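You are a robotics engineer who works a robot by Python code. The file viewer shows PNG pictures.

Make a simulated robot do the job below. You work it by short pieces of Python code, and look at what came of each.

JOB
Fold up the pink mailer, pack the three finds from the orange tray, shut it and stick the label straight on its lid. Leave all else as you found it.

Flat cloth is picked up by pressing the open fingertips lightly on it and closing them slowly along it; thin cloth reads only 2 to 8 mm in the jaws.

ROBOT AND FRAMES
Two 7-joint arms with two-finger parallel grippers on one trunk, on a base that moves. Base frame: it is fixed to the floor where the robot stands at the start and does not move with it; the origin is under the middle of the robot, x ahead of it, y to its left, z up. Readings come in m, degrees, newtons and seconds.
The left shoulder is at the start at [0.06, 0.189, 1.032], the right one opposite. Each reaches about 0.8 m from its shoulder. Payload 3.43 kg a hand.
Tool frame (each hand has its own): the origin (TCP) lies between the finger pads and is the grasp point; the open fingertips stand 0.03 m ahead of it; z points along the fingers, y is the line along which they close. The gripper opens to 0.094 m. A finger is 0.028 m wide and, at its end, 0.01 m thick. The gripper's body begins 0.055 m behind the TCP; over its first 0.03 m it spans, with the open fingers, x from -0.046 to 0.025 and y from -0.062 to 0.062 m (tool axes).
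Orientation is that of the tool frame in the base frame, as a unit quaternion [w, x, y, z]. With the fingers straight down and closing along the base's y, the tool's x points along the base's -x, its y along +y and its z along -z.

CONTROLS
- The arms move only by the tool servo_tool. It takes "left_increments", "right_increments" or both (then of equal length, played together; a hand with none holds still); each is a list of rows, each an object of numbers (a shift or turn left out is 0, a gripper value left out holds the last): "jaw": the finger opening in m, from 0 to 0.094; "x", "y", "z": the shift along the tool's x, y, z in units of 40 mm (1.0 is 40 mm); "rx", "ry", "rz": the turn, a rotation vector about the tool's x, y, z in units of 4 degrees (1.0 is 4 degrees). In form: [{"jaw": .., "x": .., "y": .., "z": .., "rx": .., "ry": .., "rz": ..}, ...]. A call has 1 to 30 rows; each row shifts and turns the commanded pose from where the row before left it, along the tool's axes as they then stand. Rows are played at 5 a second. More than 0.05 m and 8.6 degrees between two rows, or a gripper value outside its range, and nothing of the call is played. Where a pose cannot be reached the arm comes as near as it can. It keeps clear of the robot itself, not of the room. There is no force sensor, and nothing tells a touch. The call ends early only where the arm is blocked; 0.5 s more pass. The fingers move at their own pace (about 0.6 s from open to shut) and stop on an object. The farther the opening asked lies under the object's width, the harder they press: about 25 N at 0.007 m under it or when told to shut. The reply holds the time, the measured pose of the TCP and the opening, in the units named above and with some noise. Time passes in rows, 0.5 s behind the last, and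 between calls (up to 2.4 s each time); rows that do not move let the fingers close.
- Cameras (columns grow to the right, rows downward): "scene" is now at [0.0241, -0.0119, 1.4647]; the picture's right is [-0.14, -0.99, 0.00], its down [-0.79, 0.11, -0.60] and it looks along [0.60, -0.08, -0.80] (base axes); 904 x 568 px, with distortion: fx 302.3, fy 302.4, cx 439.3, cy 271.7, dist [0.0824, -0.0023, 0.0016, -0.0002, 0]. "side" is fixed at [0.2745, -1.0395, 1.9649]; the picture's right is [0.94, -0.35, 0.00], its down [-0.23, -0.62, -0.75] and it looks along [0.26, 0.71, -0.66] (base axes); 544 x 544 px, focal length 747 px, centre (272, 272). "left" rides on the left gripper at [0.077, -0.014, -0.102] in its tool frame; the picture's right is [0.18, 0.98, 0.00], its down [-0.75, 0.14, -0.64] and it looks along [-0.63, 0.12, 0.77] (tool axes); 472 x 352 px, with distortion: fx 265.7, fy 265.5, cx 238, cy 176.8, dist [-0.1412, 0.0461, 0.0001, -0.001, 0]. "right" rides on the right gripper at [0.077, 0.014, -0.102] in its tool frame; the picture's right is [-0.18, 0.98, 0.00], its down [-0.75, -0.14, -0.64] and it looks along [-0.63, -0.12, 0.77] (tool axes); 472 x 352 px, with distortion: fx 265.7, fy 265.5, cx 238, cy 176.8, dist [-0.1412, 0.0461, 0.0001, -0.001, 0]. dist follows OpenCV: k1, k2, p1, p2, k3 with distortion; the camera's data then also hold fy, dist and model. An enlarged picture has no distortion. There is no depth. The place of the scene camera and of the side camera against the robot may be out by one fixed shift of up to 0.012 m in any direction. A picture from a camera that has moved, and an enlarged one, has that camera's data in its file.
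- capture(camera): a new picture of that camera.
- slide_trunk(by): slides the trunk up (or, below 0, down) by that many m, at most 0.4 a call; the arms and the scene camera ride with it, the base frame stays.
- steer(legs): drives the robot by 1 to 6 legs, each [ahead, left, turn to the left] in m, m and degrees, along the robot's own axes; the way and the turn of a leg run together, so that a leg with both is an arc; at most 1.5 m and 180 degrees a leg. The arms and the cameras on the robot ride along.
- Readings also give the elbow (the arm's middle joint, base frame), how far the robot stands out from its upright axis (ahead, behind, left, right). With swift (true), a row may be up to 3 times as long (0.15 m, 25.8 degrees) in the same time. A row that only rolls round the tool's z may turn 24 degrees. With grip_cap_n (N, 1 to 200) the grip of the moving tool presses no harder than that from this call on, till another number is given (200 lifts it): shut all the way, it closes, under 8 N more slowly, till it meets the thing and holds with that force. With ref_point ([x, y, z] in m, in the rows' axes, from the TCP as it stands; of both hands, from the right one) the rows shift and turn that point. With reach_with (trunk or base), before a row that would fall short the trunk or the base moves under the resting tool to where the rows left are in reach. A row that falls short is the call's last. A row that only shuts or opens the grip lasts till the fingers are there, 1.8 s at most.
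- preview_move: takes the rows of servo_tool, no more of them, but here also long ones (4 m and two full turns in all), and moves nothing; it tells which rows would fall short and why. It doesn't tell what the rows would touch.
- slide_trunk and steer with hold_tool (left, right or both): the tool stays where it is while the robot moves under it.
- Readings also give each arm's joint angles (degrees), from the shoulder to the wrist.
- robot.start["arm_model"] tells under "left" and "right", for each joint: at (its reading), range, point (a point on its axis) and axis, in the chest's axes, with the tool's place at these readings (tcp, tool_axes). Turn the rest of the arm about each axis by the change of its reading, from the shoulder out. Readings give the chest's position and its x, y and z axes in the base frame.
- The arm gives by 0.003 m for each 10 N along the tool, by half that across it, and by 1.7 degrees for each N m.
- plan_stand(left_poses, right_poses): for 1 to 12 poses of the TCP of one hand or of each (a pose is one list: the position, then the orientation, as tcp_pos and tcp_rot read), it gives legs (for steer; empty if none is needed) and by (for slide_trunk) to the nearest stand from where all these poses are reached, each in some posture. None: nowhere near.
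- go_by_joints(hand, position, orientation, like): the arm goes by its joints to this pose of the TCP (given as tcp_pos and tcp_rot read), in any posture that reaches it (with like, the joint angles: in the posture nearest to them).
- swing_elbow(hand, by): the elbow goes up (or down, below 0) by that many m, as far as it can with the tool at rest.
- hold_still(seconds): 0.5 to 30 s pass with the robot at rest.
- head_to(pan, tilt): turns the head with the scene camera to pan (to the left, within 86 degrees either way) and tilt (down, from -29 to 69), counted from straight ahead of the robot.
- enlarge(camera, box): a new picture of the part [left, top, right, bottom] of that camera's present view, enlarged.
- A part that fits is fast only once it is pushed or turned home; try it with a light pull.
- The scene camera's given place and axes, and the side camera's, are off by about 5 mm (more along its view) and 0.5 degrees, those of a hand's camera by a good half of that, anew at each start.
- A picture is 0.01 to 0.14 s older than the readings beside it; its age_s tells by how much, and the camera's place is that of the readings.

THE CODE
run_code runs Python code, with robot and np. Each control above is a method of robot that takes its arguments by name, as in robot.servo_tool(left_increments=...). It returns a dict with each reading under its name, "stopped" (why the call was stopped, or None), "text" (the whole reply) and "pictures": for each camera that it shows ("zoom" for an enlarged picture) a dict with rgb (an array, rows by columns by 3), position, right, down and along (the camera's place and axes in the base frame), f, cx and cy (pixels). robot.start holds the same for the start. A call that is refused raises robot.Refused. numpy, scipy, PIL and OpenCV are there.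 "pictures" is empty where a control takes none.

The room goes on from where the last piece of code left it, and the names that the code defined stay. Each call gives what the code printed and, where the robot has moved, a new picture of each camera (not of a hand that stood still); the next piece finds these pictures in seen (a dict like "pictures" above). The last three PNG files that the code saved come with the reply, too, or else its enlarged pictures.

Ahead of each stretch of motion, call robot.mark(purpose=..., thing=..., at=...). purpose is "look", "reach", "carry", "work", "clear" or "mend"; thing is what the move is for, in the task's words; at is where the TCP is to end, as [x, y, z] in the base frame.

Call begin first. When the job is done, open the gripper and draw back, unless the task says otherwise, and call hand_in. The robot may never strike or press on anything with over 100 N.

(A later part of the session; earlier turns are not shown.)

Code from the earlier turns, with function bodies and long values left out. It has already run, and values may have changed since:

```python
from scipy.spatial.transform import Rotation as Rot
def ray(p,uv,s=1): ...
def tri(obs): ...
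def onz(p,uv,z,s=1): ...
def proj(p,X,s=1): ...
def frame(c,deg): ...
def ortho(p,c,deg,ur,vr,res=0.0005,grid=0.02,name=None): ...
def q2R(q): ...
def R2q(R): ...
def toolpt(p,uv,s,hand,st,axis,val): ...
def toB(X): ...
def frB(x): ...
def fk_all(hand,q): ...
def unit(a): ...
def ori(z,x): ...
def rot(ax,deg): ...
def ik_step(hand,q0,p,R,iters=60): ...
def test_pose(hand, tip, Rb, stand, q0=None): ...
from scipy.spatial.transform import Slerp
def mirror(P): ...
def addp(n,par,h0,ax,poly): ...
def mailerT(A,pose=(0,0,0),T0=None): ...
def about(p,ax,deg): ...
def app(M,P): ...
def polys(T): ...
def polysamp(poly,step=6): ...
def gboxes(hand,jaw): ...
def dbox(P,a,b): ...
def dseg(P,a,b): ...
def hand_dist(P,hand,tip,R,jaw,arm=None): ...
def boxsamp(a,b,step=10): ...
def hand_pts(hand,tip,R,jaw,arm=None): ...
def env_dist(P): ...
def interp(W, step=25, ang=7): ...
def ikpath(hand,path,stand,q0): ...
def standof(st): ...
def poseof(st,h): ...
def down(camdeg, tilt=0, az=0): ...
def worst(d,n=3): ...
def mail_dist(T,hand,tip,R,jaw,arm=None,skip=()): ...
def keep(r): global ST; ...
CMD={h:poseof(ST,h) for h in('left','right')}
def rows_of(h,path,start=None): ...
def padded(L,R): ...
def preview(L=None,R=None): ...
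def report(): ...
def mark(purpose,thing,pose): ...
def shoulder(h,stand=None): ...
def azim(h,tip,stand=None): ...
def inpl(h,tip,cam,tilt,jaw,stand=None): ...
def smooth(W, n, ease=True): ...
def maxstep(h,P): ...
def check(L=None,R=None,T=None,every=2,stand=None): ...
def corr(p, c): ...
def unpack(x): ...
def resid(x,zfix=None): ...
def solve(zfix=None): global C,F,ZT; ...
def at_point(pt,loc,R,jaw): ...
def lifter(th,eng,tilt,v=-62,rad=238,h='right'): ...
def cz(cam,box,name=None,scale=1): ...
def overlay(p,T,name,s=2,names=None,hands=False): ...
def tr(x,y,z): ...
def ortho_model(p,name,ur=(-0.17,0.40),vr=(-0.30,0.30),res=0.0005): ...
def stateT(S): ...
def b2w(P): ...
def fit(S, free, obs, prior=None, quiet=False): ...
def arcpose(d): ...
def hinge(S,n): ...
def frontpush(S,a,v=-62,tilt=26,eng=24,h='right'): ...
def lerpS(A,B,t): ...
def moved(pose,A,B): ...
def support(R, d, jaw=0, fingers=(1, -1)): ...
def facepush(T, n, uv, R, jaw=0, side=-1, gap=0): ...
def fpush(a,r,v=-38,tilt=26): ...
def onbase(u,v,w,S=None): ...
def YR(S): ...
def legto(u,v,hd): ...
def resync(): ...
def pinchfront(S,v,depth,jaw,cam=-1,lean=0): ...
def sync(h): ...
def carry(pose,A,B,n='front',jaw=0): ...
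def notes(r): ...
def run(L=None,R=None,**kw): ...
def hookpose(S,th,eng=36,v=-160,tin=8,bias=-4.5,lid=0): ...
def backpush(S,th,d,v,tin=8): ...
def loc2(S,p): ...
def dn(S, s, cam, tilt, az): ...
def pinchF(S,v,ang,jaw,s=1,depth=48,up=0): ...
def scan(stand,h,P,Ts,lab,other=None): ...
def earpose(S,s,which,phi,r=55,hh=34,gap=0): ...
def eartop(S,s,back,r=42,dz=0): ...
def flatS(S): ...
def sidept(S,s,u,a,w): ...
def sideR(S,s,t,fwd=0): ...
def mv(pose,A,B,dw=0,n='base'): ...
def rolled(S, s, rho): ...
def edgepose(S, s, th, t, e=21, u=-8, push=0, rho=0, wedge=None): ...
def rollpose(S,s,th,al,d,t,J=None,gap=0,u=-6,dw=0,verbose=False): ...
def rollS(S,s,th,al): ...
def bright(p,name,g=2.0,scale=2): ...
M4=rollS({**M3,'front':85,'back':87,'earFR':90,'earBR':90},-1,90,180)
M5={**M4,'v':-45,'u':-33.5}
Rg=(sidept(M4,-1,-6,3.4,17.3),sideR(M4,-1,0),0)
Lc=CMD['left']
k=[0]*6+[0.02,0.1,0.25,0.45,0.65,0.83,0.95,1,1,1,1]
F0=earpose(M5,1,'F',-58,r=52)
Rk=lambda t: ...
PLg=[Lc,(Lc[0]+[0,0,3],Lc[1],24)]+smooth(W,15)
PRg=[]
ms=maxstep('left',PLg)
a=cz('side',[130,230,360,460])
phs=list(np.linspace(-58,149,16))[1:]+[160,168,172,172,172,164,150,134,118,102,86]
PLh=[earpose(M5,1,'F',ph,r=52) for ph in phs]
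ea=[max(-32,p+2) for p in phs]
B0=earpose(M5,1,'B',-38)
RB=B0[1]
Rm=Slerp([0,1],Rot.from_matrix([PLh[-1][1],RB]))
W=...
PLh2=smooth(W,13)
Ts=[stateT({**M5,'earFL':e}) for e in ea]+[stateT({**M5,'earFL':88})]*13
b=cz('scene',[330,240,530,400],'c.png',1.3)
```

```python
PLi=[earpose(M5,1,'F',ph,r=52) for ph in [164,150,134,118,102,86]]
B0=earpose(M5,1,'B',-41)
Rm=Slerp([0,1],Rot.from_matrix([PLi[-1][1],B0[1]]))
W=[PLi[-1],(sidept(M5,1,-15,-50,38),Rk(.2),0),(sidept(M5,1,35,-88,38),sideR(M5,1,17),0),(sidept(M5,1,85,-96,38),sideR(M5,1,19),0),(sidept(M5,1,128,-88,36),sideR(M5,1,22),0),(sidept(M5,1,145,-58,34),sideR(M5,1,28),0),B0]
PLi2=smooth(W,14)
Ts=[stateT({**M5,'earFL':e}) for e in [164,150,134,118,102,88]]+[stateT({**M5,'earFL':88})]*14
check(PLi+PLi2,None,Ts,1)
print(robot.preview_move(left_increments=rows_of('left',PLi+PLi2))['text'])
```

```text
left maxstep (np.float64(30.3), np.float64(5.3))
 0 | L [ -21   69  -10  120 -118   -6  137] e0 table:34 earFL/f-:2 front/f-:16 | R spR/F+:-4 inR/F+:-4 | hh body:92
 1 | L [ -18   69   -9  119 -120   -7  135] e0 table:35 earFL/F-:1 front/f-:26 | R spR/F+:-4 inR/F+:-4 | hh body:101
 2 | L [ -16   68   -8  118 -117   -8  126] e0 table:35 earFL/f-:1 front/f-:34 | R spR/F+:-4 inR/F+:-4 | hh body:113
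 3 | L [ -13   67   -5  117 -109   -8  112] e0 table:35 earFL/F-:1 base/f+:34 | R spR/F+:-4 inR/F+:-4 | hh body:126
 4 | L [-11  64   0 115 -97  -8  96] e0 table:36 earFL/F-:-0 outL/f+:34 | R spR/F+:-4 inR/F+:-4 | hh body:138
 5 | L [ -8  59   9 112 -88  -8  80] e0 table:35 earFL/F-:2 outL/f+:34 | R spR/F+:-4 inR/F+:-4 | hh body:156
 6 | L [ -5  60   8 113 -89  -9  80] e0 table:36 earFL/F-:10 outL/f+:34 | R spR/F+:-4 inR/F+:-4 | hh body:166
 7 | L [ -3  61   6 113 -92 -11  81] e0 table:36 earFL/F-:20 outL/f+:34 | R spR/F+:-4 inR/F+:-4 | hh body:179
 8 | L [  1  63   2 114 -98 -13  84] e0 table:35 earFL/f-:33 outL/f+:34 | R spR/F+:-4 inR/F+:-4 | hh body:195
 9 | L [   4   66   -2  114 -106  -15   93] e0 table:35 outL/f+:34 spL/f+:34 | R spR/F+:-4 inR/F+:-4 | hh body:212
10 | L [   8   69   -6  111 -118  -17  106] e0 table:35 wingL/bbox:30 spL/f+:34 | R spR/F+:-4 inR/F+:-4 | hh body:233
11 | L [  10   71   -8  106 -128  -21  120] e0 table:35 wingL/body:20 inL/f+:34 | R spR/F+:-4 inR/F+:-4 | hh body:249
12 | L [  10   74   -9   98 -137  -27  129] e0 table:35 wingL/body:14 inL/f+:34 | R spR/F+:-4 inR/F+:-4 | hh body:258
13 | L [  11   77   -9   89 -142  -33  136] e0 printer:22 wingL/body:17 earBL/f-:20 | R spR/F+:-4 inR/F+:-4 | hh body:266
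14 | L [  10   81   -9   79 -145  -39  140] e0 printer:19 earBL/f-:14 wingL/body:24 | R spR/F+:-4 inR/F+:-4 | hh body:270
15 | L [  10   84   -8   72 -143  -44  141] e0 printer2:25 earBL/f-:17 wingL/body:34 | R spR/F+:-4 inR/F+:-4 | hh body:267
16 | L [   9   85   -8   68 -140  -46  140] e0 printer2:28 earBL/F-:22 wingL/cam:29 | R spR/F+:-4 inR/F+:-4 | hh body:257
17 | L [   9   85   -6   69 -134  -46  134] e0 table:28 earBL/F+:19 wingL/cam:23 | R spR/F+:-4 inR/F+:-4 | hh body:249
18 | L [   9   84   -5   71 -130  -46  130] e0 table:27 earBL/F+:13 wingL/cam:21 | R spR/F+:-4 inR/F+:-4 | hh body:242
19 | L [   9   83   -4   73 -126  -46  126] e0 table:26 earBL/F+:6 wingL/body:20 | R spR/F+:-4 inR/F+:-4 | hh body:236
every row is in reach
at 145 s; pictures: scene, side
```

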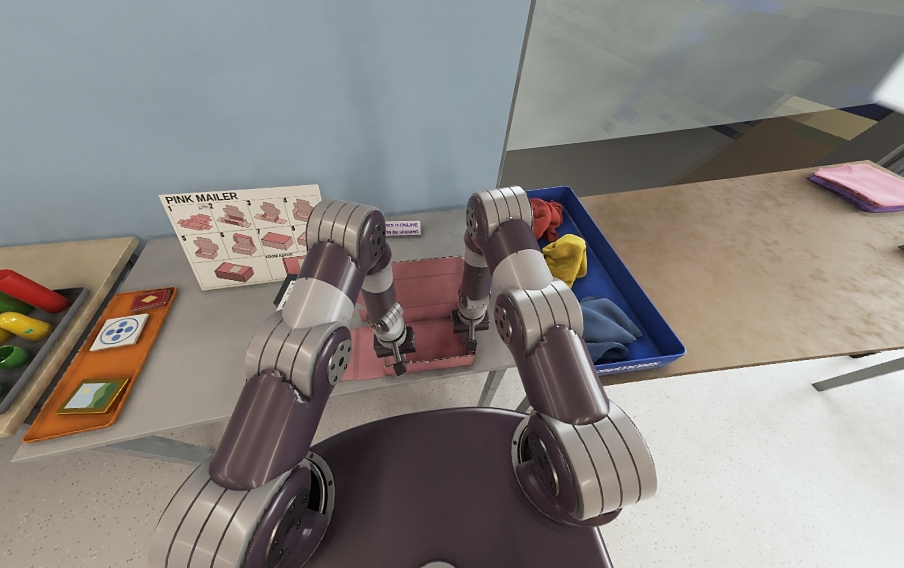

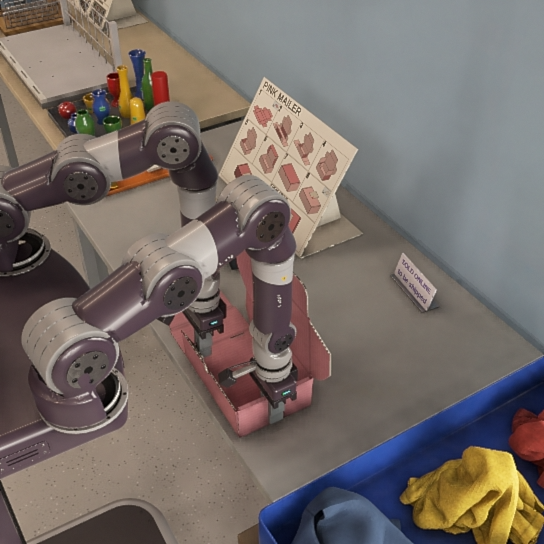

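```python
mark('reach','left back ear of the pink mailer',B0)
run(PLi+PLi2,None)
b=cz('scene',[300,240,500,400]); overlay(b,stateT({**M5,'earFL':88}),'c.png',1.3)
phs=list(np.linspace(-41,149,16))[1:]+[160,169,175,175]
PLj=[earpose(M5,1,'B',ph) for ph in phs]
Ts=[stateT({**M5,'earFL':88,'earBL':max(-21,p+1)}) for p in phs]
check(PLj,None,Ts,1)
print(robot.preview_move(left_increments=rows_of('left',PLj))['text'])
```

```text
left tip [ 97.6 103.6  35.2] err [-3.2  0.5  2.5] rot [ 0.  -0.1  0.2] jaw 0.0 q [9.0, 86.9, -13.3, 79.8, -124.3, -45.2, 124.3]
right tip [ -42.9 -164.7   18. ] err [-0.1 -0.3  3.7] rot [-0.1 -0.6 -0. ] jaw 12.9 q [-7.0, 71.1, -7.7, 116.2, 3.4, -0.2, 3.7]
t 149.9 stand [-439.8   -6.4  432.6   -1.5] stopped None
left maxstep (np.float64(16.1), np.float64(3.8))
 0 | L [  10   85   -9   79 -124  -45  122] e0 table:27 earBL/F+:-2 wingL/body:12 | R spR/F+:-4 inR/F+:-4 | hh body:243
 1 | L [  12   83   -7   81 -123  -44  119] e0 table:27 earBL/F+:-4 wingL/body:2 | R spR/F+:-4 inR/F+:-4 | hh f-:247
 2 | L [  13   81   -5   84 -121  -43  115] e0 printer:28 earBL/F-:-1 wingL/body:6 | R spR/F+:-4 inR/F+:-4 | hh f-:249
 3 | L [  13   79   -3   86 -119  -42  112] e0 table:28 earBL/F-:1 wingL/body:8 | R spR/F+:-4 inR/F+:-4 | hh f-:248
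 4 | L [  14   77   -2   89 -116  -41  108] e0 table:29 earBL/f-:1 wingL/body:8 | R spR/F+:-4 inR/F+:-4 | hh f-:246
 5 | L [  14   75    0   93 -111  -40  100] e0 table:29 earBL/f-:2 wingL/body:5 | R spR/F+:-4 inR/F+:-4 | hh f-:241
 6 | L [  14   72    3   98 -100  -37   89] e0 table:29 earBL/f-:1 wingL/body:18 | R spR/F+:-4 inR/F+:-4 | hh f-:234
 7 | L [ 11  68   7 102 -88 -34  78] e0 table:30 earBL/f-:2 wingL/bbox:19 | R spR/F+:-4 inR/F+:-4 | hh body:224
 8 | L [  8  64  11 105 -76 -31  67] e0 table:30 earBL/f-:2 wingL/bbox:23 | R spR/F+:-4 inR/F+:-4 | hh body:206
 9 | L [  4  61  14 107 -64 -30  59] e0 table:31 earBL/f-:3 earFL/F-:18 | R spR/F+:-4 inR/F+:-4 | hh body:187
10 | L [  0  59  17 107 -52 -29  52] e0 table:31 earBL/f-:2 earFL/F-:12 | R spR/F+:-4 inR/F+:-4 | hh body:170
11 | L [ -4  57  20 107 -42 -29  45] e0 table:31 earBL/f-:2 earFL/F-:11 | R spR/F+:-4 inR/F+:-4 | hh body:155
12 | L [ -8  56  22 106 -33 -29  41] e0 table:31 earBL/f-:2 earFL/F+:12 | R spR/F+:-4 inR/F+:-4 | hh body:140
13 | L [-12  55  23 105 -25 -27  37] e0 table:31 earBL/f-:2 earFL/F+:17 | R spR/F+:-4 inR/F+:-4 | hh body:125
14 | L [-14  55  23 104 -20 -26  34] e0 table:30 earBL/f-:3 back/f+:28 | R spR/F+:-4 inR/F+:-4 | hh body:112
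15 | L [-16  56  23 102 -17 -25  33] e0 table:30 earBL/f-:2 back/f+:19 | R spR/F+:-4 inR/F+:-4 | hh body:104
16 | L [-17  56  22 100 -14 -23  31] e0 table:29 earBL/f-:2 back/f+:11 | R spR/F+:-4 inR/F+:-4 | hh body:98
17 | L [-17  57  22  99 -12 -23  30] e0 table:29 earBL/f+:2 back/f+:5 | R spR/F+:-4 inR/F+:-4 | hh body:95
18 | L [-17  57  22  99 -12 -23  30] e0 table:29 earBL/f+:2 back/f+:5 | R spR/F+:-4 inR/F+:-4 | hh body:95
every row is in reach
at 150 s; pictures: scene, left, side, c.png
```

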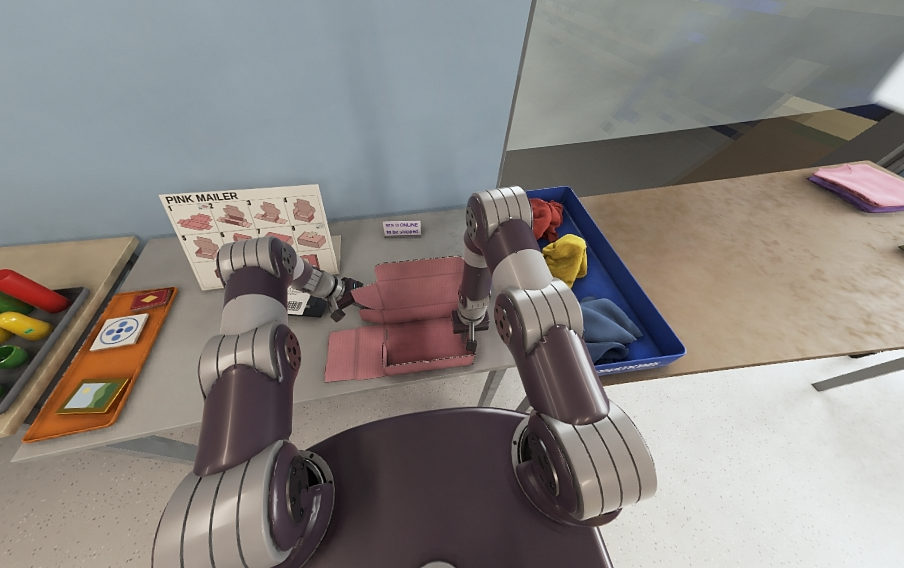

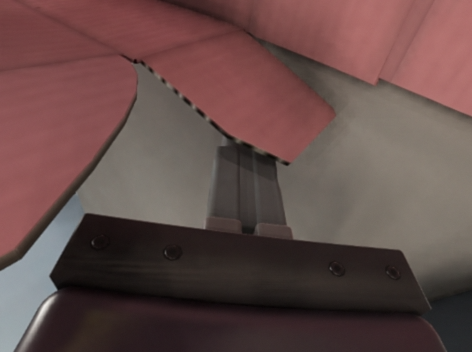

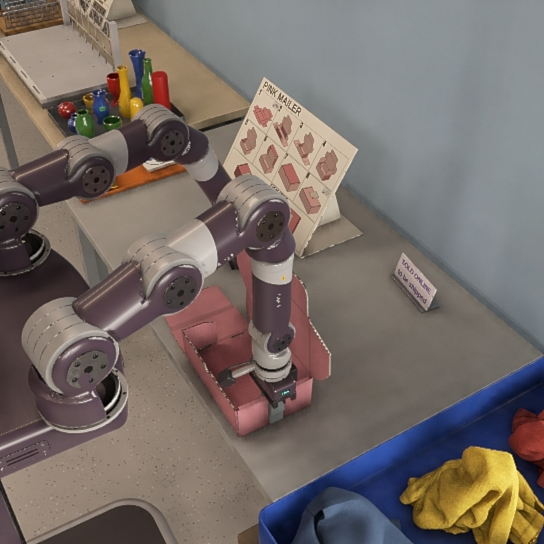

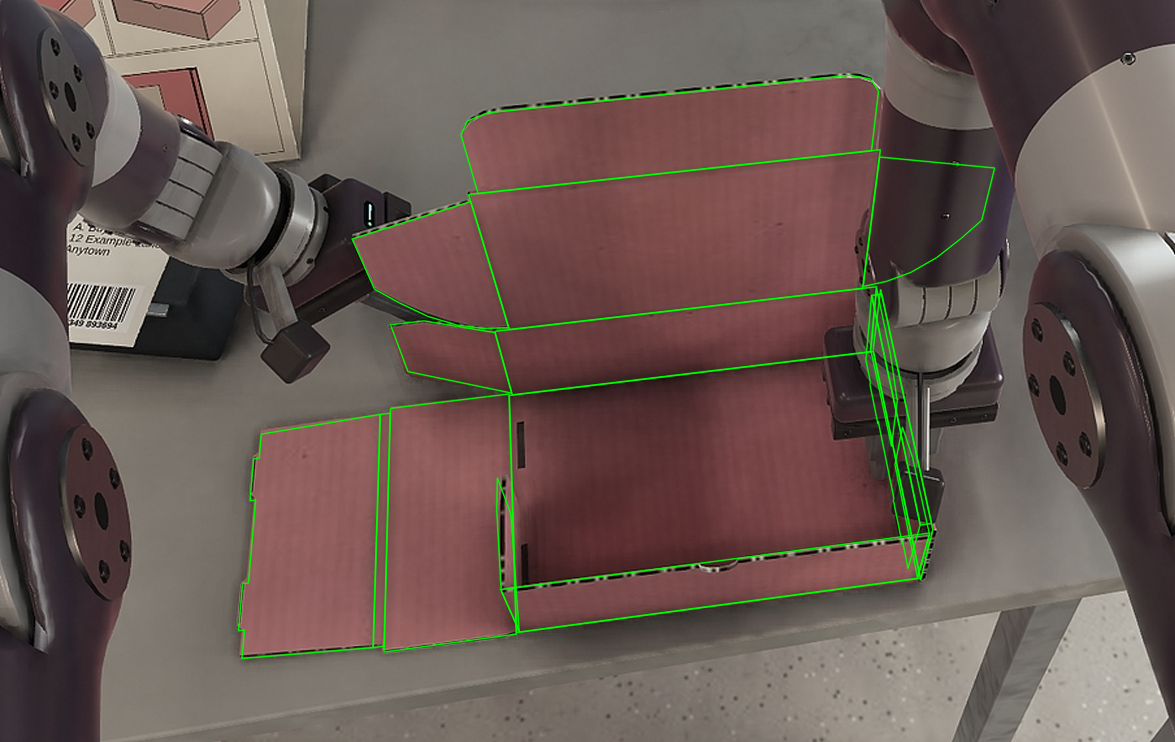

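```python
def rr_(ph): return float(np.interp(ph,[-41,-25,40,80],[56,60,60,55]))
def hh_(ph): return float(np.interp(ph,[-41,-25,40,80],[33,30,30,34]))
phs=list(np.linspace(-41,149,16))[1:]+[160,169,176,176]
PLj=[earpose(M5,1,'B',ph,r=rr_(ph),hh=hh_(ph)) for ph in phs]
Ts=[stateT({**M5,'earFL':89,'earBL':max(-21,p+1)}) for p in phs]
check(PLj[:8],None,Ts[:8],1)
```

```text
left maxstep (np.float64(16.0), np.float64(3.8))
 0 | L [  11   86   -9   78 -125  -46  123] e0 table:23 earBL/F+:-0 wingL/body:13 | R spR/F+:-4 inR/F+:-4 | hh body:247
 1 | L [  12   84   -7   80 -124  -45  119] e0 table:23 earBL/F-:-4 wingL/body:8 | R spR/F+:-4 inR/F+:-4 | hh f-:253
 2 | L [  13   81   -5   83 -122  -44  115] e0 printer:22 earBL/F-:-1 wingL/body:12 | R spR/F+:-4 inR/F+:-4 | hh f-:254
 3 | L [  14   79   -3   86 -120  -43  111] e0 table:24 earBL/F-:1 wingL/body:14 | R spR/F+:-4 inR/F+:-4 | hh f-:254
 4 | L [  15   78   -2   89 -117  -41  107] e0 table:25 earBL/f-:2 wingL/body:14 | R spR/F+:-4 inR/F+:-4 | hh f-:251
 5 | L [  15   75    1   93 -111  -40  100] e0 table:25 earBL/f-:2 wingL/body:11 | R spR/F+:-4 inR/F+:-4 | hh f-:246
 6 | L [  14   72    4   98 -100  -37   88] e0 table:26 earBL/f-:2 wingL/body:21 | R spR/F+:-4 inR/F+:-4 | hh f-:237
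 7 | L [ 12  68   7 102 -88 -34  77] e0 table:28 earBL/f-:2 wingL/bbox:22 | R spR/F+:-4 inR/F+:-4 | hh body:225
at 150 s; pictures: none, as the robot has not moved
```

```python
mark('work','left back ear of the pink mailer',PLj[-1])
run(PLj,None)
b=cz('scene',[330,240,530,400]); overlay(b,Ts[-1],'c.png',1.3)
ll=cz('left',[100,60,400,284],'l.png',2)
```

```text
left tip [28.7 22.4 37. ] err [-3.9  1.5  0.8] rot [ 0.2 -0.1  0. ] jaw 0.0 q [-17.3, 62.6, 9.5, 107.4, -11.2, -24.2, 28.4]
right tip [ -42.7 -164.9   17.8] err [ 0.2 -0.5  3.5] rot [-0.1 -0.6 -0.5] jaw 12.9 q [-7.0, 71.2, -7.8, 116.1, 3.3, -0.1, 4.2]
t 154.5 stand [-441.8   -6.5  431.6   -1.5] stopped None
at 155 s; pictures: scene, left, side, c.png, l.png
```

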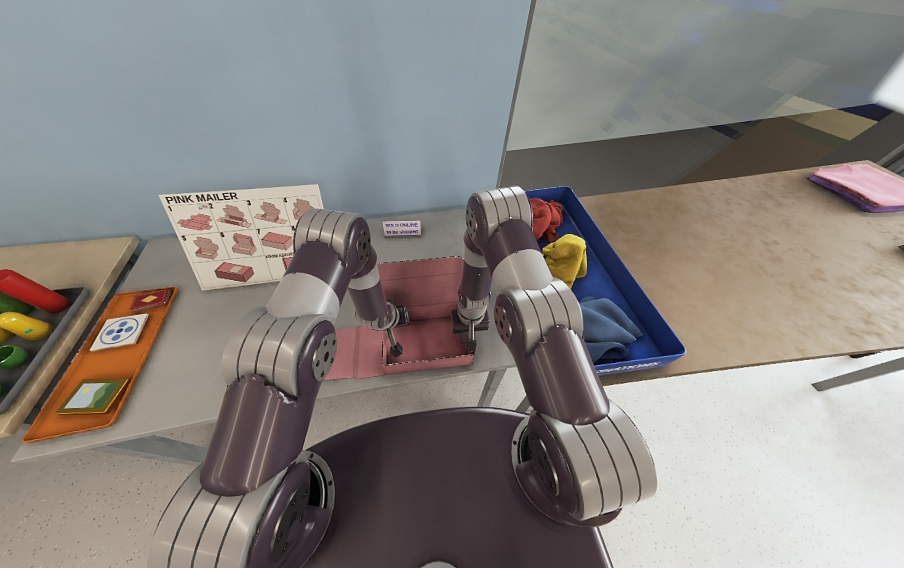

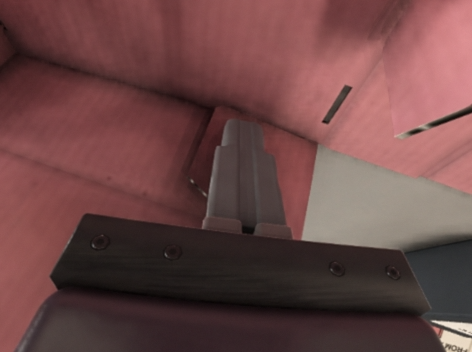

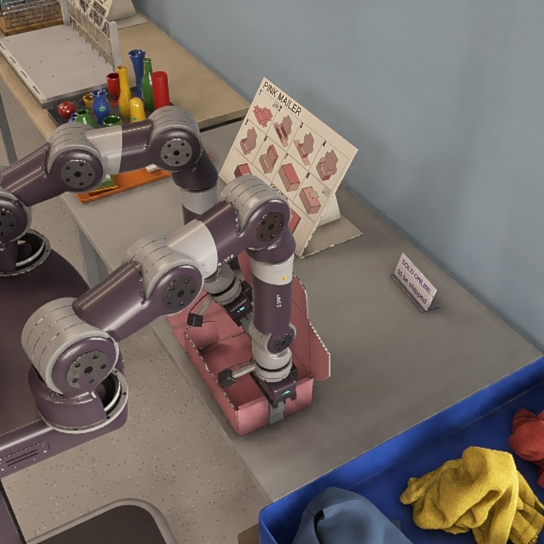

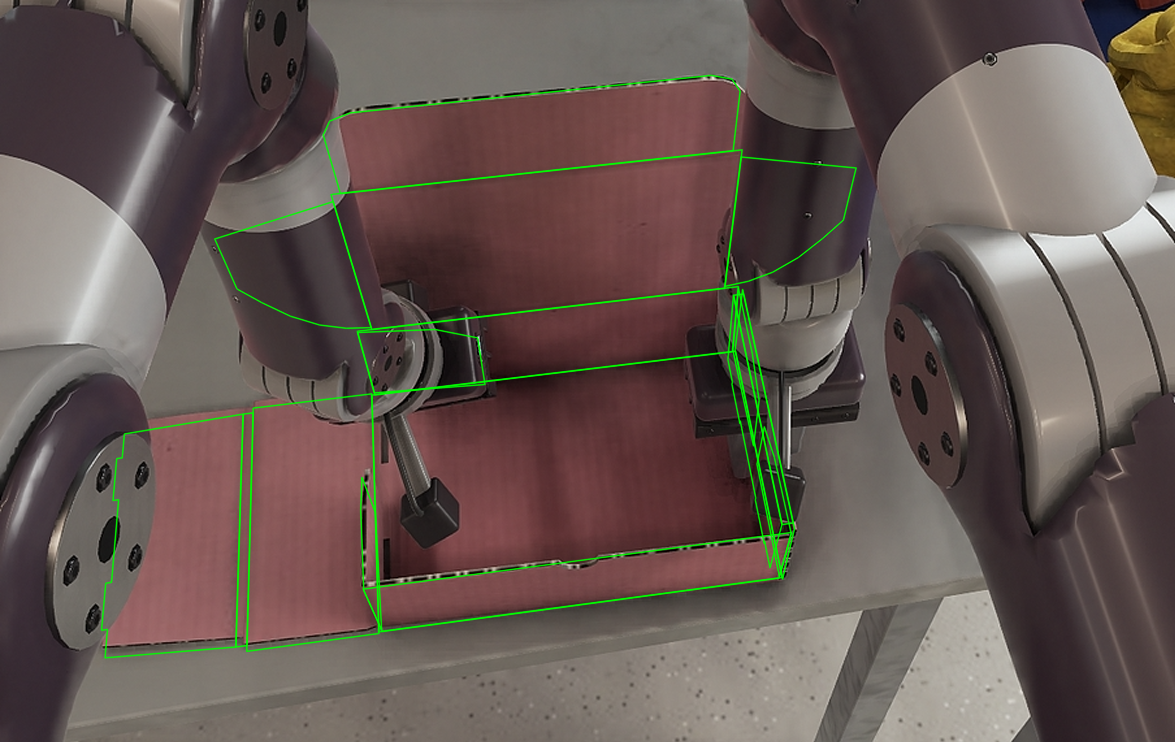

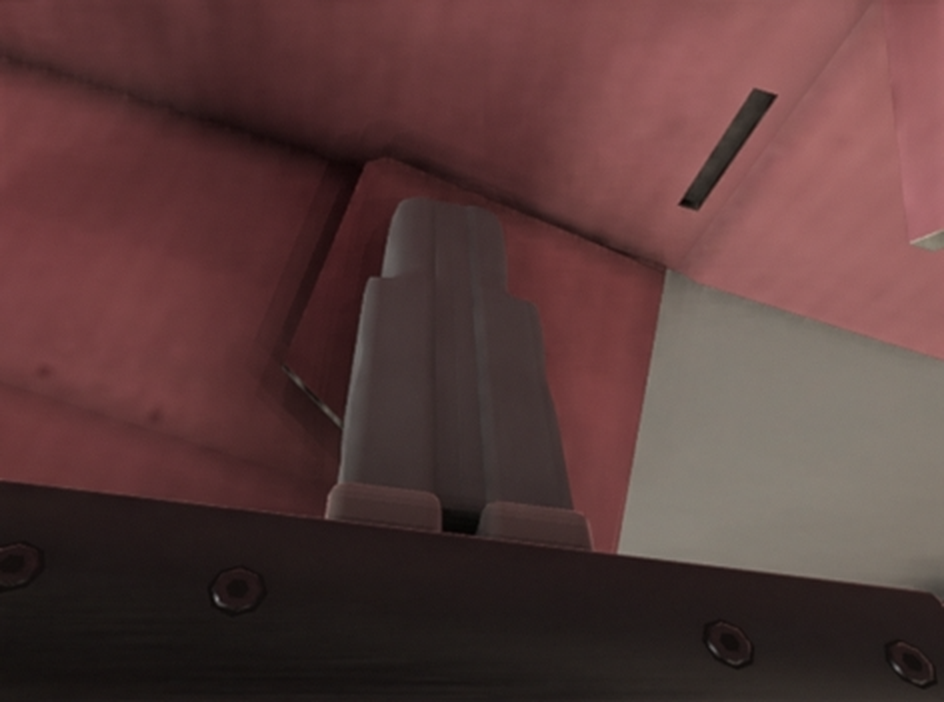

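```python
def rolled2(S,s,rho,piv=124.3):
    r=np.radians(rho)
    d=piv*(1-np.cos(r))+1.3*np.sin(r)
    return {**S,'roll':s*rho,'w':piv*np.sin(r),'v':S['v']-s*d}
def edgepose(S,s,th,t,e=21,u=-8,push=0,rho=0,piv=124.3):
    r=np.radians(rho); T=np.radians(th)+r; tt=np.radians(t)
    h=np.array([(piv+123)*(1-np.cos(r))+1.3*np.sin(r),1.3+(piv+123)*np.sin(r)])
    dirn=np.array([-np.cos(T),np.sin(T)]); N=np.array([-np.sin(T),-np.cos(T)])
    z=np.array([np.sin(tt),-np.cos(tt)]); n=np.array([np.cos(tt),np.sin(tt)])
    E=h+161*dirn+1.35*N
    tip=E+e*z-(10-push)*n
    return (sidept(S,s,u,tip[0],tip[1]),sideR(S,s,t),0)
M5.update(earFL=90,earBL=86)
back=[earpose(M5,1,'B',ph) for ph in [164,150,134,118,102,86]]
E1=edgepose(M5,1,0,26,rho=6.7,push=-15,u=-4)
W=[back[-1],(sidept(M5,1,18,-62,54),sideR(M5,1,27),0),(sidept(M5,1,4,-135,68),sideR(M5,1,24),0),(E1[0]+[0,14,26],sideR(M5,1,24),0),E1]
PLk=back+smooth(W,12)
kr=[0]*8+[0,0.02,0.06,0.14,0.3,0.52,0.75,0.92,1,1]
Rg=(sidept(M5,-1,-6,3.4,17.3),sideR(M5,-1,0),0); Rg=(CMD['right'][0]+[0,0,3],CMD['right'][1],0)
PRk=[CMD['right'] if i<7 else mv(Rg,M5,rolled2(M5,1,7*q),dw=-1) for i,q in enumerate(kr)]
Ts=[stateT({**rolled2(M5,1,7*q),'earBL':([164,150,134,118,102]+[86]*20)[i]}) for i,q in enumerate(kr)]
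check(PLk,PRk,Ts,1)
print(robot.preview_move(left_increments=rows_of('left',PLk),right_increments=rows_of('right',PRk))['text'])
```

```text
left maxstep (np.float64(30.9), np.float64(4.8))
right maxstep (np.float64(2.0), np.float64(1.6))
 0 | L [-16  62  10 109 -15 -25  31] e0 table:30 earBL/f-:1 back/f+:15 | R [ -7  71  -6 114   2   1   5] e0 table:14 spR/F+:-4 inR/F+:-4 | hh body:101
 1 | L [-14  61  11 111 -19 -27  33] e0 table:30 earBL/f-:2 back/f+:27 | R [ -7  70  -5 114   1   1   5] e0 table:14 spR/F+:-4 inR/F+:-4 | hh body:112
 2 | L [-11  61  11 112 -26 -29  36] e0 table:31 earBL/f-:1 earFL/F+:15 | R [ -7  70  -3 113   1   1   6] e0 table:14 spR/F+:-4 inR/F+:-4 | hh body:127
 3 | L [ -6  62  11 113 -36 -30  41] e0 table:31 earBL/f-:1 earFL/F+:11 | R [ -7  69  -2 112   1   1   6] e0 table:14 spR/F+:-4 inR/F+:-4 | hh body:146
 4 | L [ -1  63   9 113 -48 -30  49] e0 table:31 earBL/f-:2 earFL/F-:12 | R [ -7  69  -2 112   1   1   6] e0 table:14 spR/F+:-4 inR/F+:-4 | hh body:165
 5 | L [  4  65   6 111 -63 -30  58] e0 table:31 earBL/f-:2 earFL/F-:19 | R [ -7  68  -1 112   1   1   6] e0 table:14 spR/F+:-4 inR/F+:-4 | hh body:186
 6 | L [  5  66   5 111 -70 -29  64] e0 table:34 earBL/f-:7 earFL/f-:23 | R [ -7  68   0 111   1   1   6] e0 table:14 spR/F+:-4 inR/F+:-4 | hh body:194
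 7 | L [  7  66   2 111 -80 -27  73] e0 table:38 earBL/f-:17 wingL/bbox:25 | R [ -7  67   0 111   1   1   6] e0 table:16 spR/F+:-4 inR/F+:-4 | hh body:205
 8 | L [  9  67  -1 110 -96 -27  87] e0 table:43 wingL/bbox:22 earBL/f-:31 | R [ -7  67   1 111   1   1   6] e0 table:16 spR/F+:-4 inR/F+:-4 | hh body:220
 9 | L [  12   69   -5  108 -115  -29  105] e0 table:50 wingL/bbox:31 outL/f+:48 | R [ -7  66   3 110   7   1   0] e0 table:16 inR/F+:-4 spR/F+:-4 | hh body:241
10 | L [  15   67   -4  109 -119  -29  106] e0 table:56 wingL/body:46 inL/f+:52 | R [ -7  64   8 107  15   2  -8] e0 table:16 spR/F+:-4 inR/F+:-4 | hh body:265
11 | L [  19   66   -4  109 -124  -29  108] e0 table:62 inL/f+:54 wingL/body:66 | R [ -6  59  16 102  22   3 -16] e0 table:16 spR/F+:-4 inR/F+:-4 | hh body:292
12 | L [  22   66   -5  109 -129  -29  109] e0 table:63 inL/f+:48 spL/f-:76 | R [ -5  54  25  96  28   4 -23] e0 table:16 spR/F+:-4 inR/F+:-4 | hh body:320
13 | L [  27   68   -5  106 -134  -30  109] e0 table:54 inL/f+:33 spL/f-:88 | R [ -4  50  34  91  34   7 -30] e0 table:16 spR/F+:-4 inR/F+:-4 | hh body:353
14 | L [  29   70   -5  104 -135  -31  109] e0 table:42 inL/f-:19 spL/f-:95 | R [ -3  47  39  86  38   9 -35] e0 table:16 spR/F+:-4 inR/F+:-4 | hh body:369
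15 | L [  29   72   -4  102 -134  -31  108] e0 table:31 inL/f-:17 spL/f-:92 | R [ -2  46  43  84  41  10 -38] e0 table:16 spR/F+:-4 inR/F+:-4 | hh body:370
16 | L [  28   74   -4  101 -133  -31  106] e0 table:21 inL/F-:17 spL/f-:88 | R [ -2  45  44  83  42  11 -40] e0 table:15 spR/F+:-4 inR/F+:-4 | hh body:366
17 | L [  28   75   -3  100 -131  -31  105] e0 table:13 inL/F-:12 spL/f-:83 | R [ -2  45  44  83  42  11 -40] e0 table:15 spR/F+:-4 inR/F+:-4 | hh body:360
every row is in reach
at 155 s; pictures: scene, side
```

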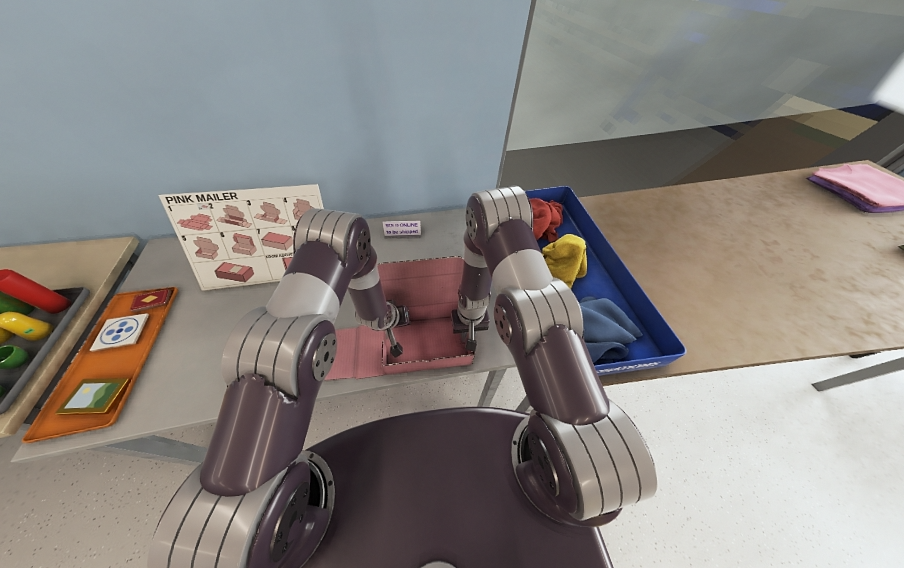

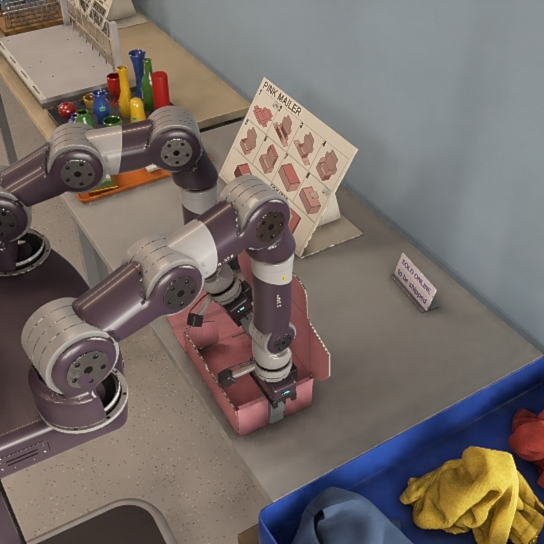

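```python
mark('reach','left side wall of the pink mailer',PLk[-1])
run(PLk,PRk)
a=cz('side',[130,230,360,460]); b=cz('scene',[300,240,500,400])
overlay(a,Ts[-1],'s.png',2)
overlay(b,Ts[-1],'c.png',1.3)
ll=cz('left',[0,0,472,352]); overlay(ll,Ts[-1],'l.png',2,names=['inL','outL','earFL','earBL'])
```

```text
left tip [-32.5 250.9  19.4] err [-2.7  1.   1.6] rot [ 0.4 -0.1  0.2] jaw 0.0 q [27.9, 76.0, -9.7, 105.5, -130.2, -30.2, 104.3]
right tip [ -42.7 -167.9   17.8] err [ 0.1 -1.4  1.1] rot [-0.4 -0.3  0.2] jaw 12.9 q [-1.8, 46.8, 36.9, 89.9, 49.6, 8.9, -47.5]
t 159.2 stand [-441.3   -6.5  424.9   -1.5] stopped None
at 159 s; pictures: scene, right, left, side, s.png, c.png, l.png
```

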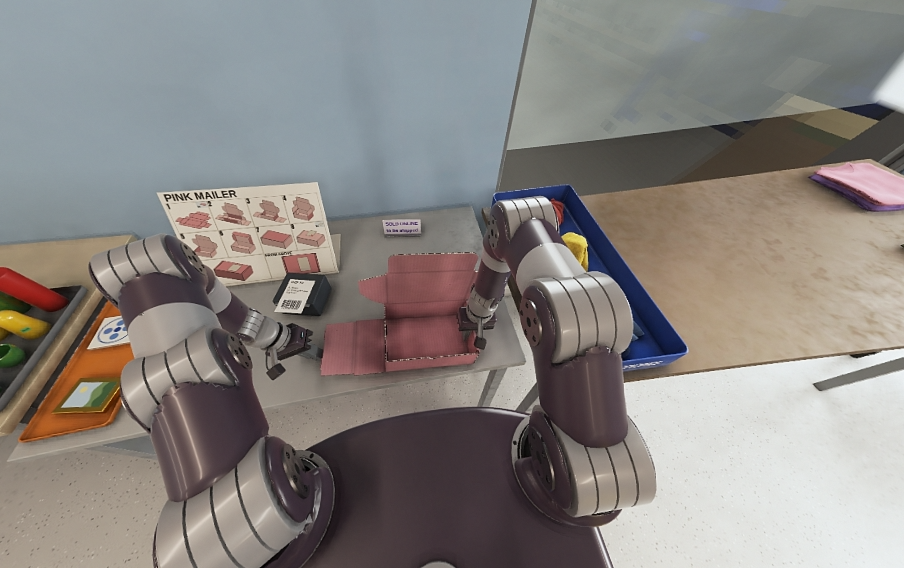

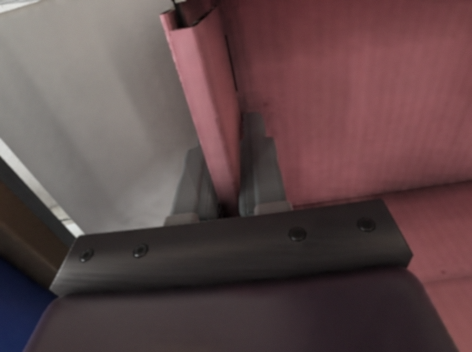

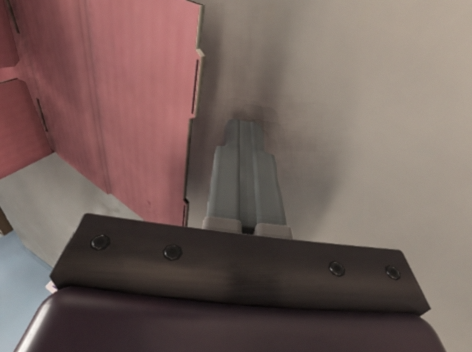

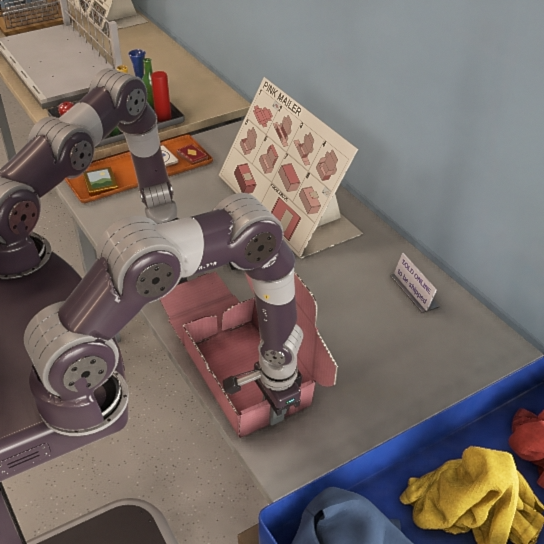

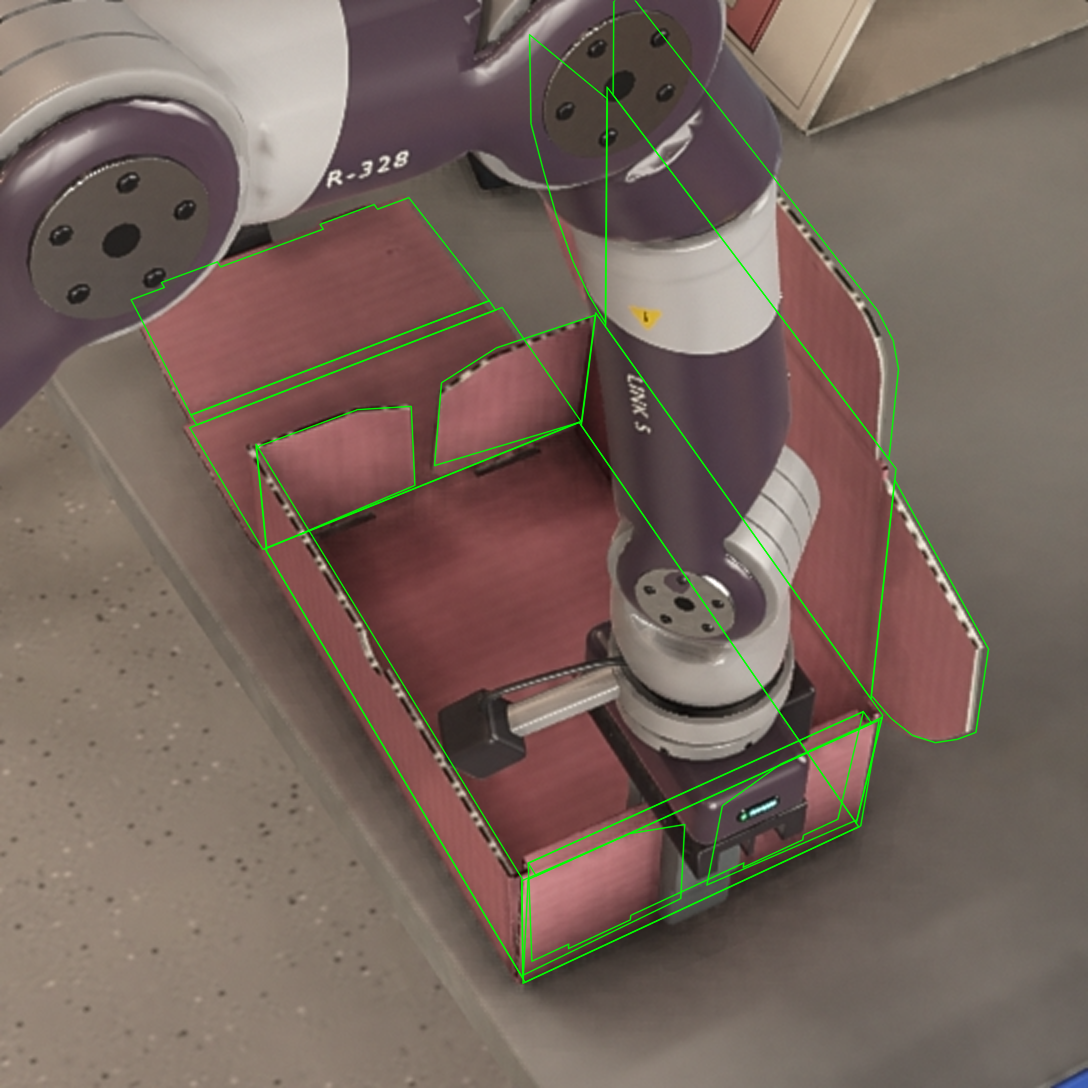

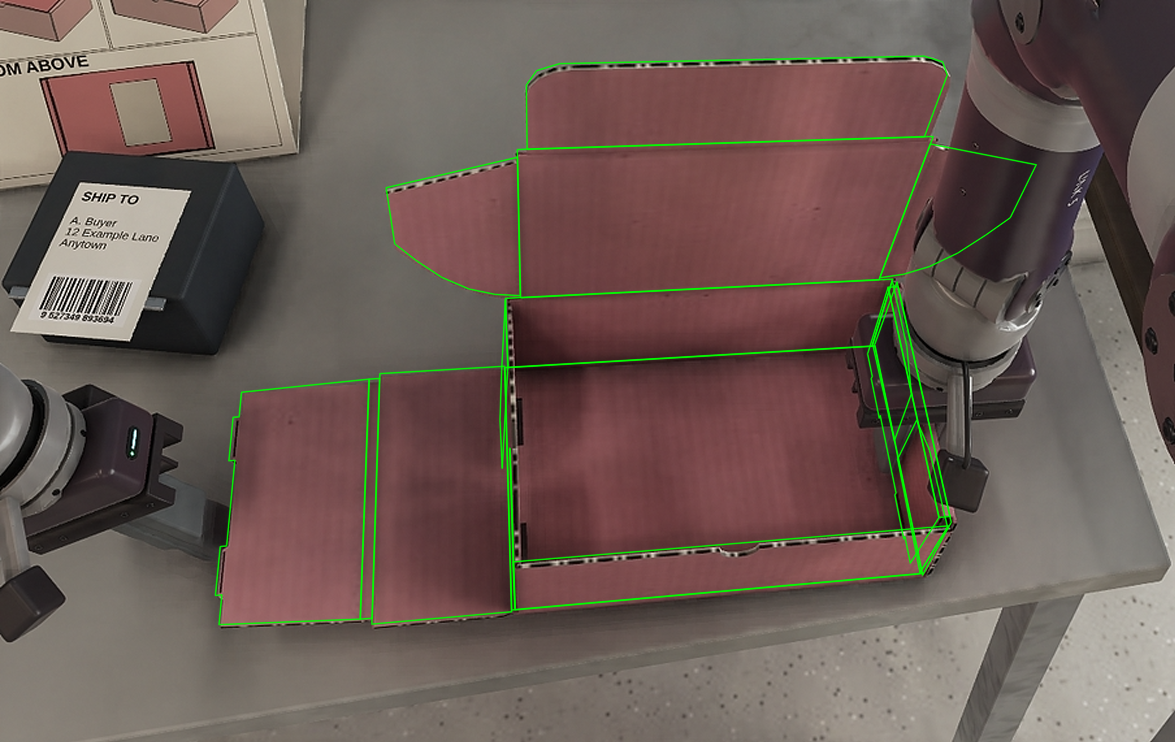

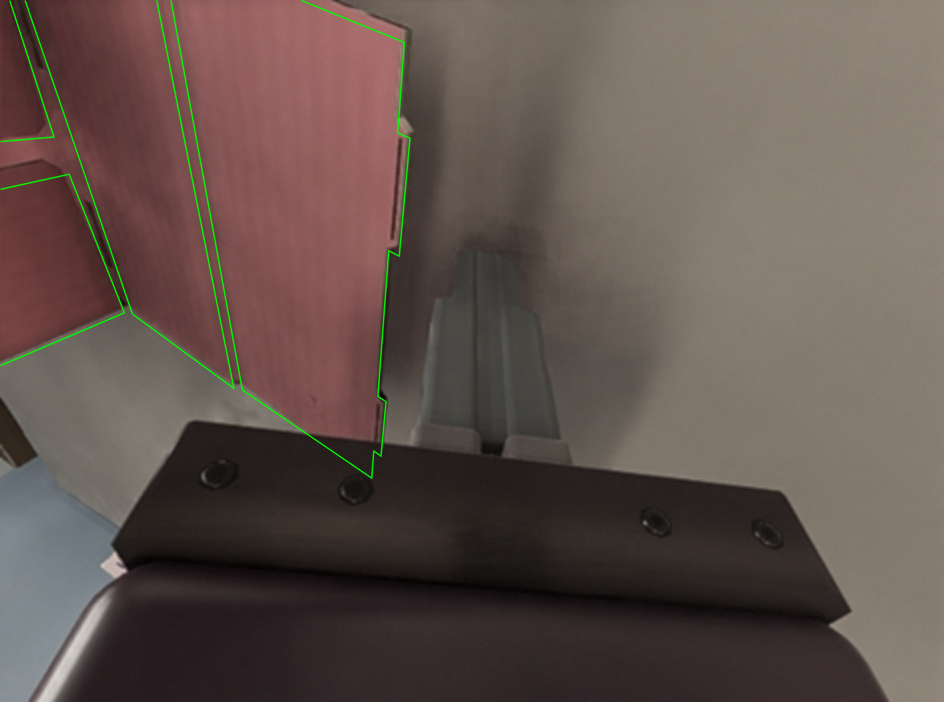

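```python
M5.update(earFL=90,earBL=89,yaw=-1.3,front=87.5)
seq=[(6.9,0,-7,7),(6.9,0,0.5,7),(5.5,4.5,1,5.6),(3.8,10,1,3.8),(2.0,16,1,2.0),(0.5,23,1,0.5),(0,30,1,-1),(0,38,1,-1),(0,46,1,-1),(0,53,1,-1),(0,58,1,-1)]
PLl=[];PRl=[];Ts=[]
M5r={**M5,'yaw':-1.5}
for rho,th,pu,lr in seq:
    PLl.append(edgepose(M5,1,th,26,rho=rho,push=pu,u=-4,e=20.5))
    PRl.append(mv(Rg,M5r,rolled2(M5r,1,max(lr,0)),dw=(-3.0 if lr<0 else -1)))
    Ts.append(stateT({**rolled2(M5,1,rho),'outL':th}))
seq=[(57,18,58,26,4),(64,21,55,27,14),(72,24,51,28,27),(80,27,48,29,41),(86,31,46,30,53),(90,38,46,30,61),(90.5,48,46,30,64),(90.5,56,47,30,64)]
PLl2=[rollpose(M5,1,*q,u=-4) for q in seq]
Ts+=[stateT(rollS(M5,1,q[0],q[1])) for q in seq]
seq=[(67,49,28,6),(79,51,25,3),(91,53,21,2),(103,55,17,1.5),(114,57,13,1.5),(123,58.5,10,2),(131,60,7.5,2),(138,61.3,5.5,2),(144,62.5,4,2.3),(150,63.7,2.5,2.6),(155,65,1.2,3),(160,66,0,3)]
PLm=[rollpose(M5,1,90,al,d,t,None,gap=g,dw=-1,u=-4) for al,d,t,g in seq]
Tm=[stateT(rollS(M5,1,90,q[0])) for q in seq]
check(PLl+PLl2+PLm,PRl+[PRl[-1]]*20,Ts+Tm,2)
print(robot.preview_move(left_increments=rows_of('left',PLl+PLl2),right_increments=rows_of('right',PRl+[PRl[-1]]*8))['text'])
```

```text
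left maxstep (np.float64(22.5), np.float64(4.0))
right maxstep (np.float64(2.1), np.float64(1.8))
 0 | L [  27   75   -8  105 -130  -30  105] e0 table:19 inL/F-:4 spL/f-:75 | R [ -2  48  36  90  49   9 -47] e0 table:15 inR/F+:-4 spR/F+:-4 | hh body:353
 2 | L [  26   72   -5  105 -128  -30  104] e0 table:25 inL/f-:-0 spL/f-:66 | R [ -3  50  32  92  47   8 -43] e0 table:16 spR/F+:-4 inR/F+:-4 | hh body:343
 4 | L [  25   71   -4  106 -128  -30  104] e0 table:32 inL/f-:-0 spL/f-:63 | R [ -5  58  16 103  37   3 -31] e0 table:16 spR/F+:-4 inR/F+:-4 | hh body:333
 6 | L [  23   66   -4  109 -127  -30  105] e0 table:54 inL/f-:0 spL/f-:60 | R [ -7  72  -9 117   3   1   3] e0 table:14 spR/F+:-4 inR/F+:-4 | hh body:315
 8 | L [  20   59   -3  115 -125  -30  108] e0 table:89 inL/f-:0 spL/f-:57 | R [ -7  70  -5 115   1   1   6] e0 table:14 spR/F+:-4 inR/F+:-4 | hh body:290
10 | L [  16   55   -3  118 -122  -30  109] e0 table:110 inL/f-:0 spL/f-:56 | R [ -7  68  -3 114   1   1   6] e0 table:14 spR/F+:-4 inR/F+:-4 | hh f-:265
12 | L [  11   53   -2  119 -118  -30  109] e0 table:115 inL/f-:-0 wingL/bbox:44 | R [ -7  67  -1 113   1   1   6] e0 table:14 spR/F+:-4 inR/F+:-4 | hh f-:228
14 | L [   8   54    0  118 -110  -31  105] e0 table:101 inL/f-:-0 wingL/bbox:36 | R [ -7  67   0 112   1   1   6] e0 table:14 spR/F+:-4 inR/F+:-4 | hh f-:186
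16 | L [   4   55    2  117 -104  -31  102] e0 table:84 inL/f-:0 spL/f+:30 | R [ -7  66   1 111   1   1   6] e0 table:14 spR/F+:-4 inR/F+:-4 | hh f-:155
18 | L [   2   57    3  116 -101  -31  100] e0 table:72 inL/f-:1 outL/f+:19 | R [ -7  66   2 111   1   1   6] e0 table:14 spR/F+:-4 inR/F+:-4 | hh f-:142
20 | L [ -3  57   3 115 -97 -25 101] e0 table:63 inL/f-:-0 outL/f+:4 | R [ -7  65   3 110   1   1   6] e0 table:14 spR/F+:-4 inR/F+:-4 | hh f-:129
22 | L [ -8  59   2 114 -97 -17 106] e0 table:49 inL/f-:-1 outL/f+:4 | R [ -7  65   4 110   1   1   6] e0 table:14 spR/F+:-4 inR/F+:-4 | hh F-:125
24 | L [ -13   64   -3  115 -103  -10  116] e0 table:37 inL/f-:-0 outL/f+:4 | R [ -7  65   4 110   1   2   6] e0 table:14 spR/F+:-4 inR/F+:-4 | hh body:124
26 | L [ -15   69   -9  116 -117   -6  133] e0 table:28 inL/f-:-0 outL/f+:4 | R [ -7  64   5 109   1   2   6] e0 table:14 spR/F+:-4 inR/F+:-4 | hh body:120
28 | L [ -16   71  -11  116 -144   -4  161] e0 table:21 inL/f-:-0 outL/f+:4 | R [ -7  64   5 109   1   2   6] e0 table:14 spR/F+:-4 inR/F+:-4 | hh body:120
30 | L [ -17   75  -16  119 -154   -2  171] e8 table:15 inL/f-:0 spL/F+:4 | R [ -7  64   6 109   0   2   6] e0 table:14 spR/F+:-4 inR/F+:-4 | hh body:121
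every row is in reach
at 159 s; pictures: scene, side
```

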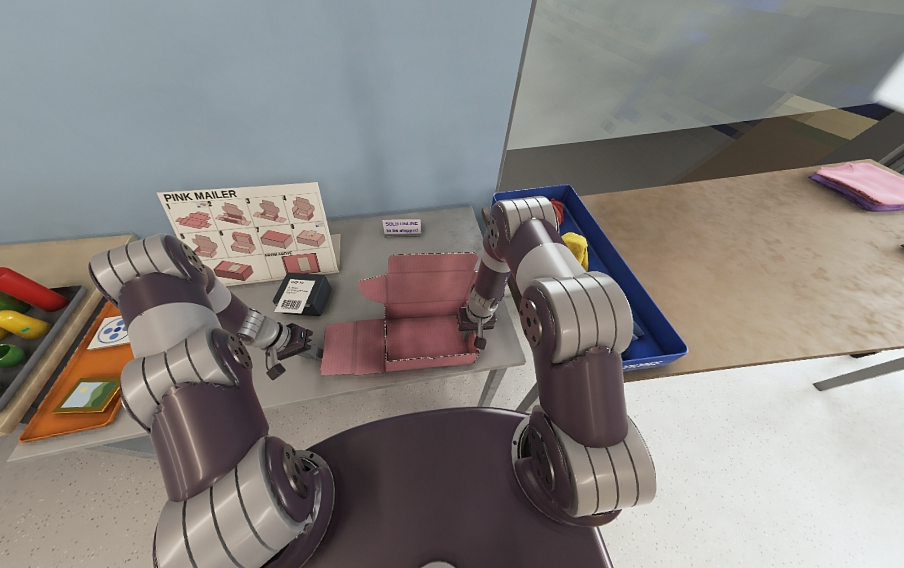

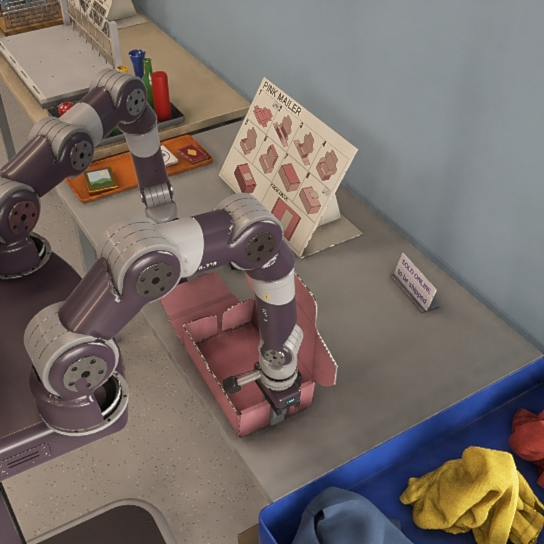

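```python
mark('work','left side wall of the pink mailer',PLl2[-1])
run(PLl,PRl)
b=cz('scene',[300,240,500,400]); S=rollS(M5,1,51,16)
overlay(b,stateT(S),'c.png',1.3)
ll=cz('left',[0,0,472,352]); overlay(ll,stateT(S),'l.png',2,names=['inL','outL','earFL','earBL','wingL'])
```

```text
left tip [-35.2 165.2 115. ] err [-2.5  1.1  0.3] rot [0.1 0.1 0. ] jaw 0.0 q [15.6, 57.4, -8.5, 121.7, -121.8, -29.7, 108.5]
right tip [ -43.5 -164.6   17.1] err [-0.6 -0.2  2.8] rot [ 0.1 -0.5 -0.1] jaw 12.9 q [-6.8, 68.1, -4.3, 115.4, 29.0, 0.3, -22.1]
t 161.9 stand [-441.5   -6.7  424.9   -1.5] stopped None
at 162 s; pictures: scene, right, left, side, c.png, l.png
```

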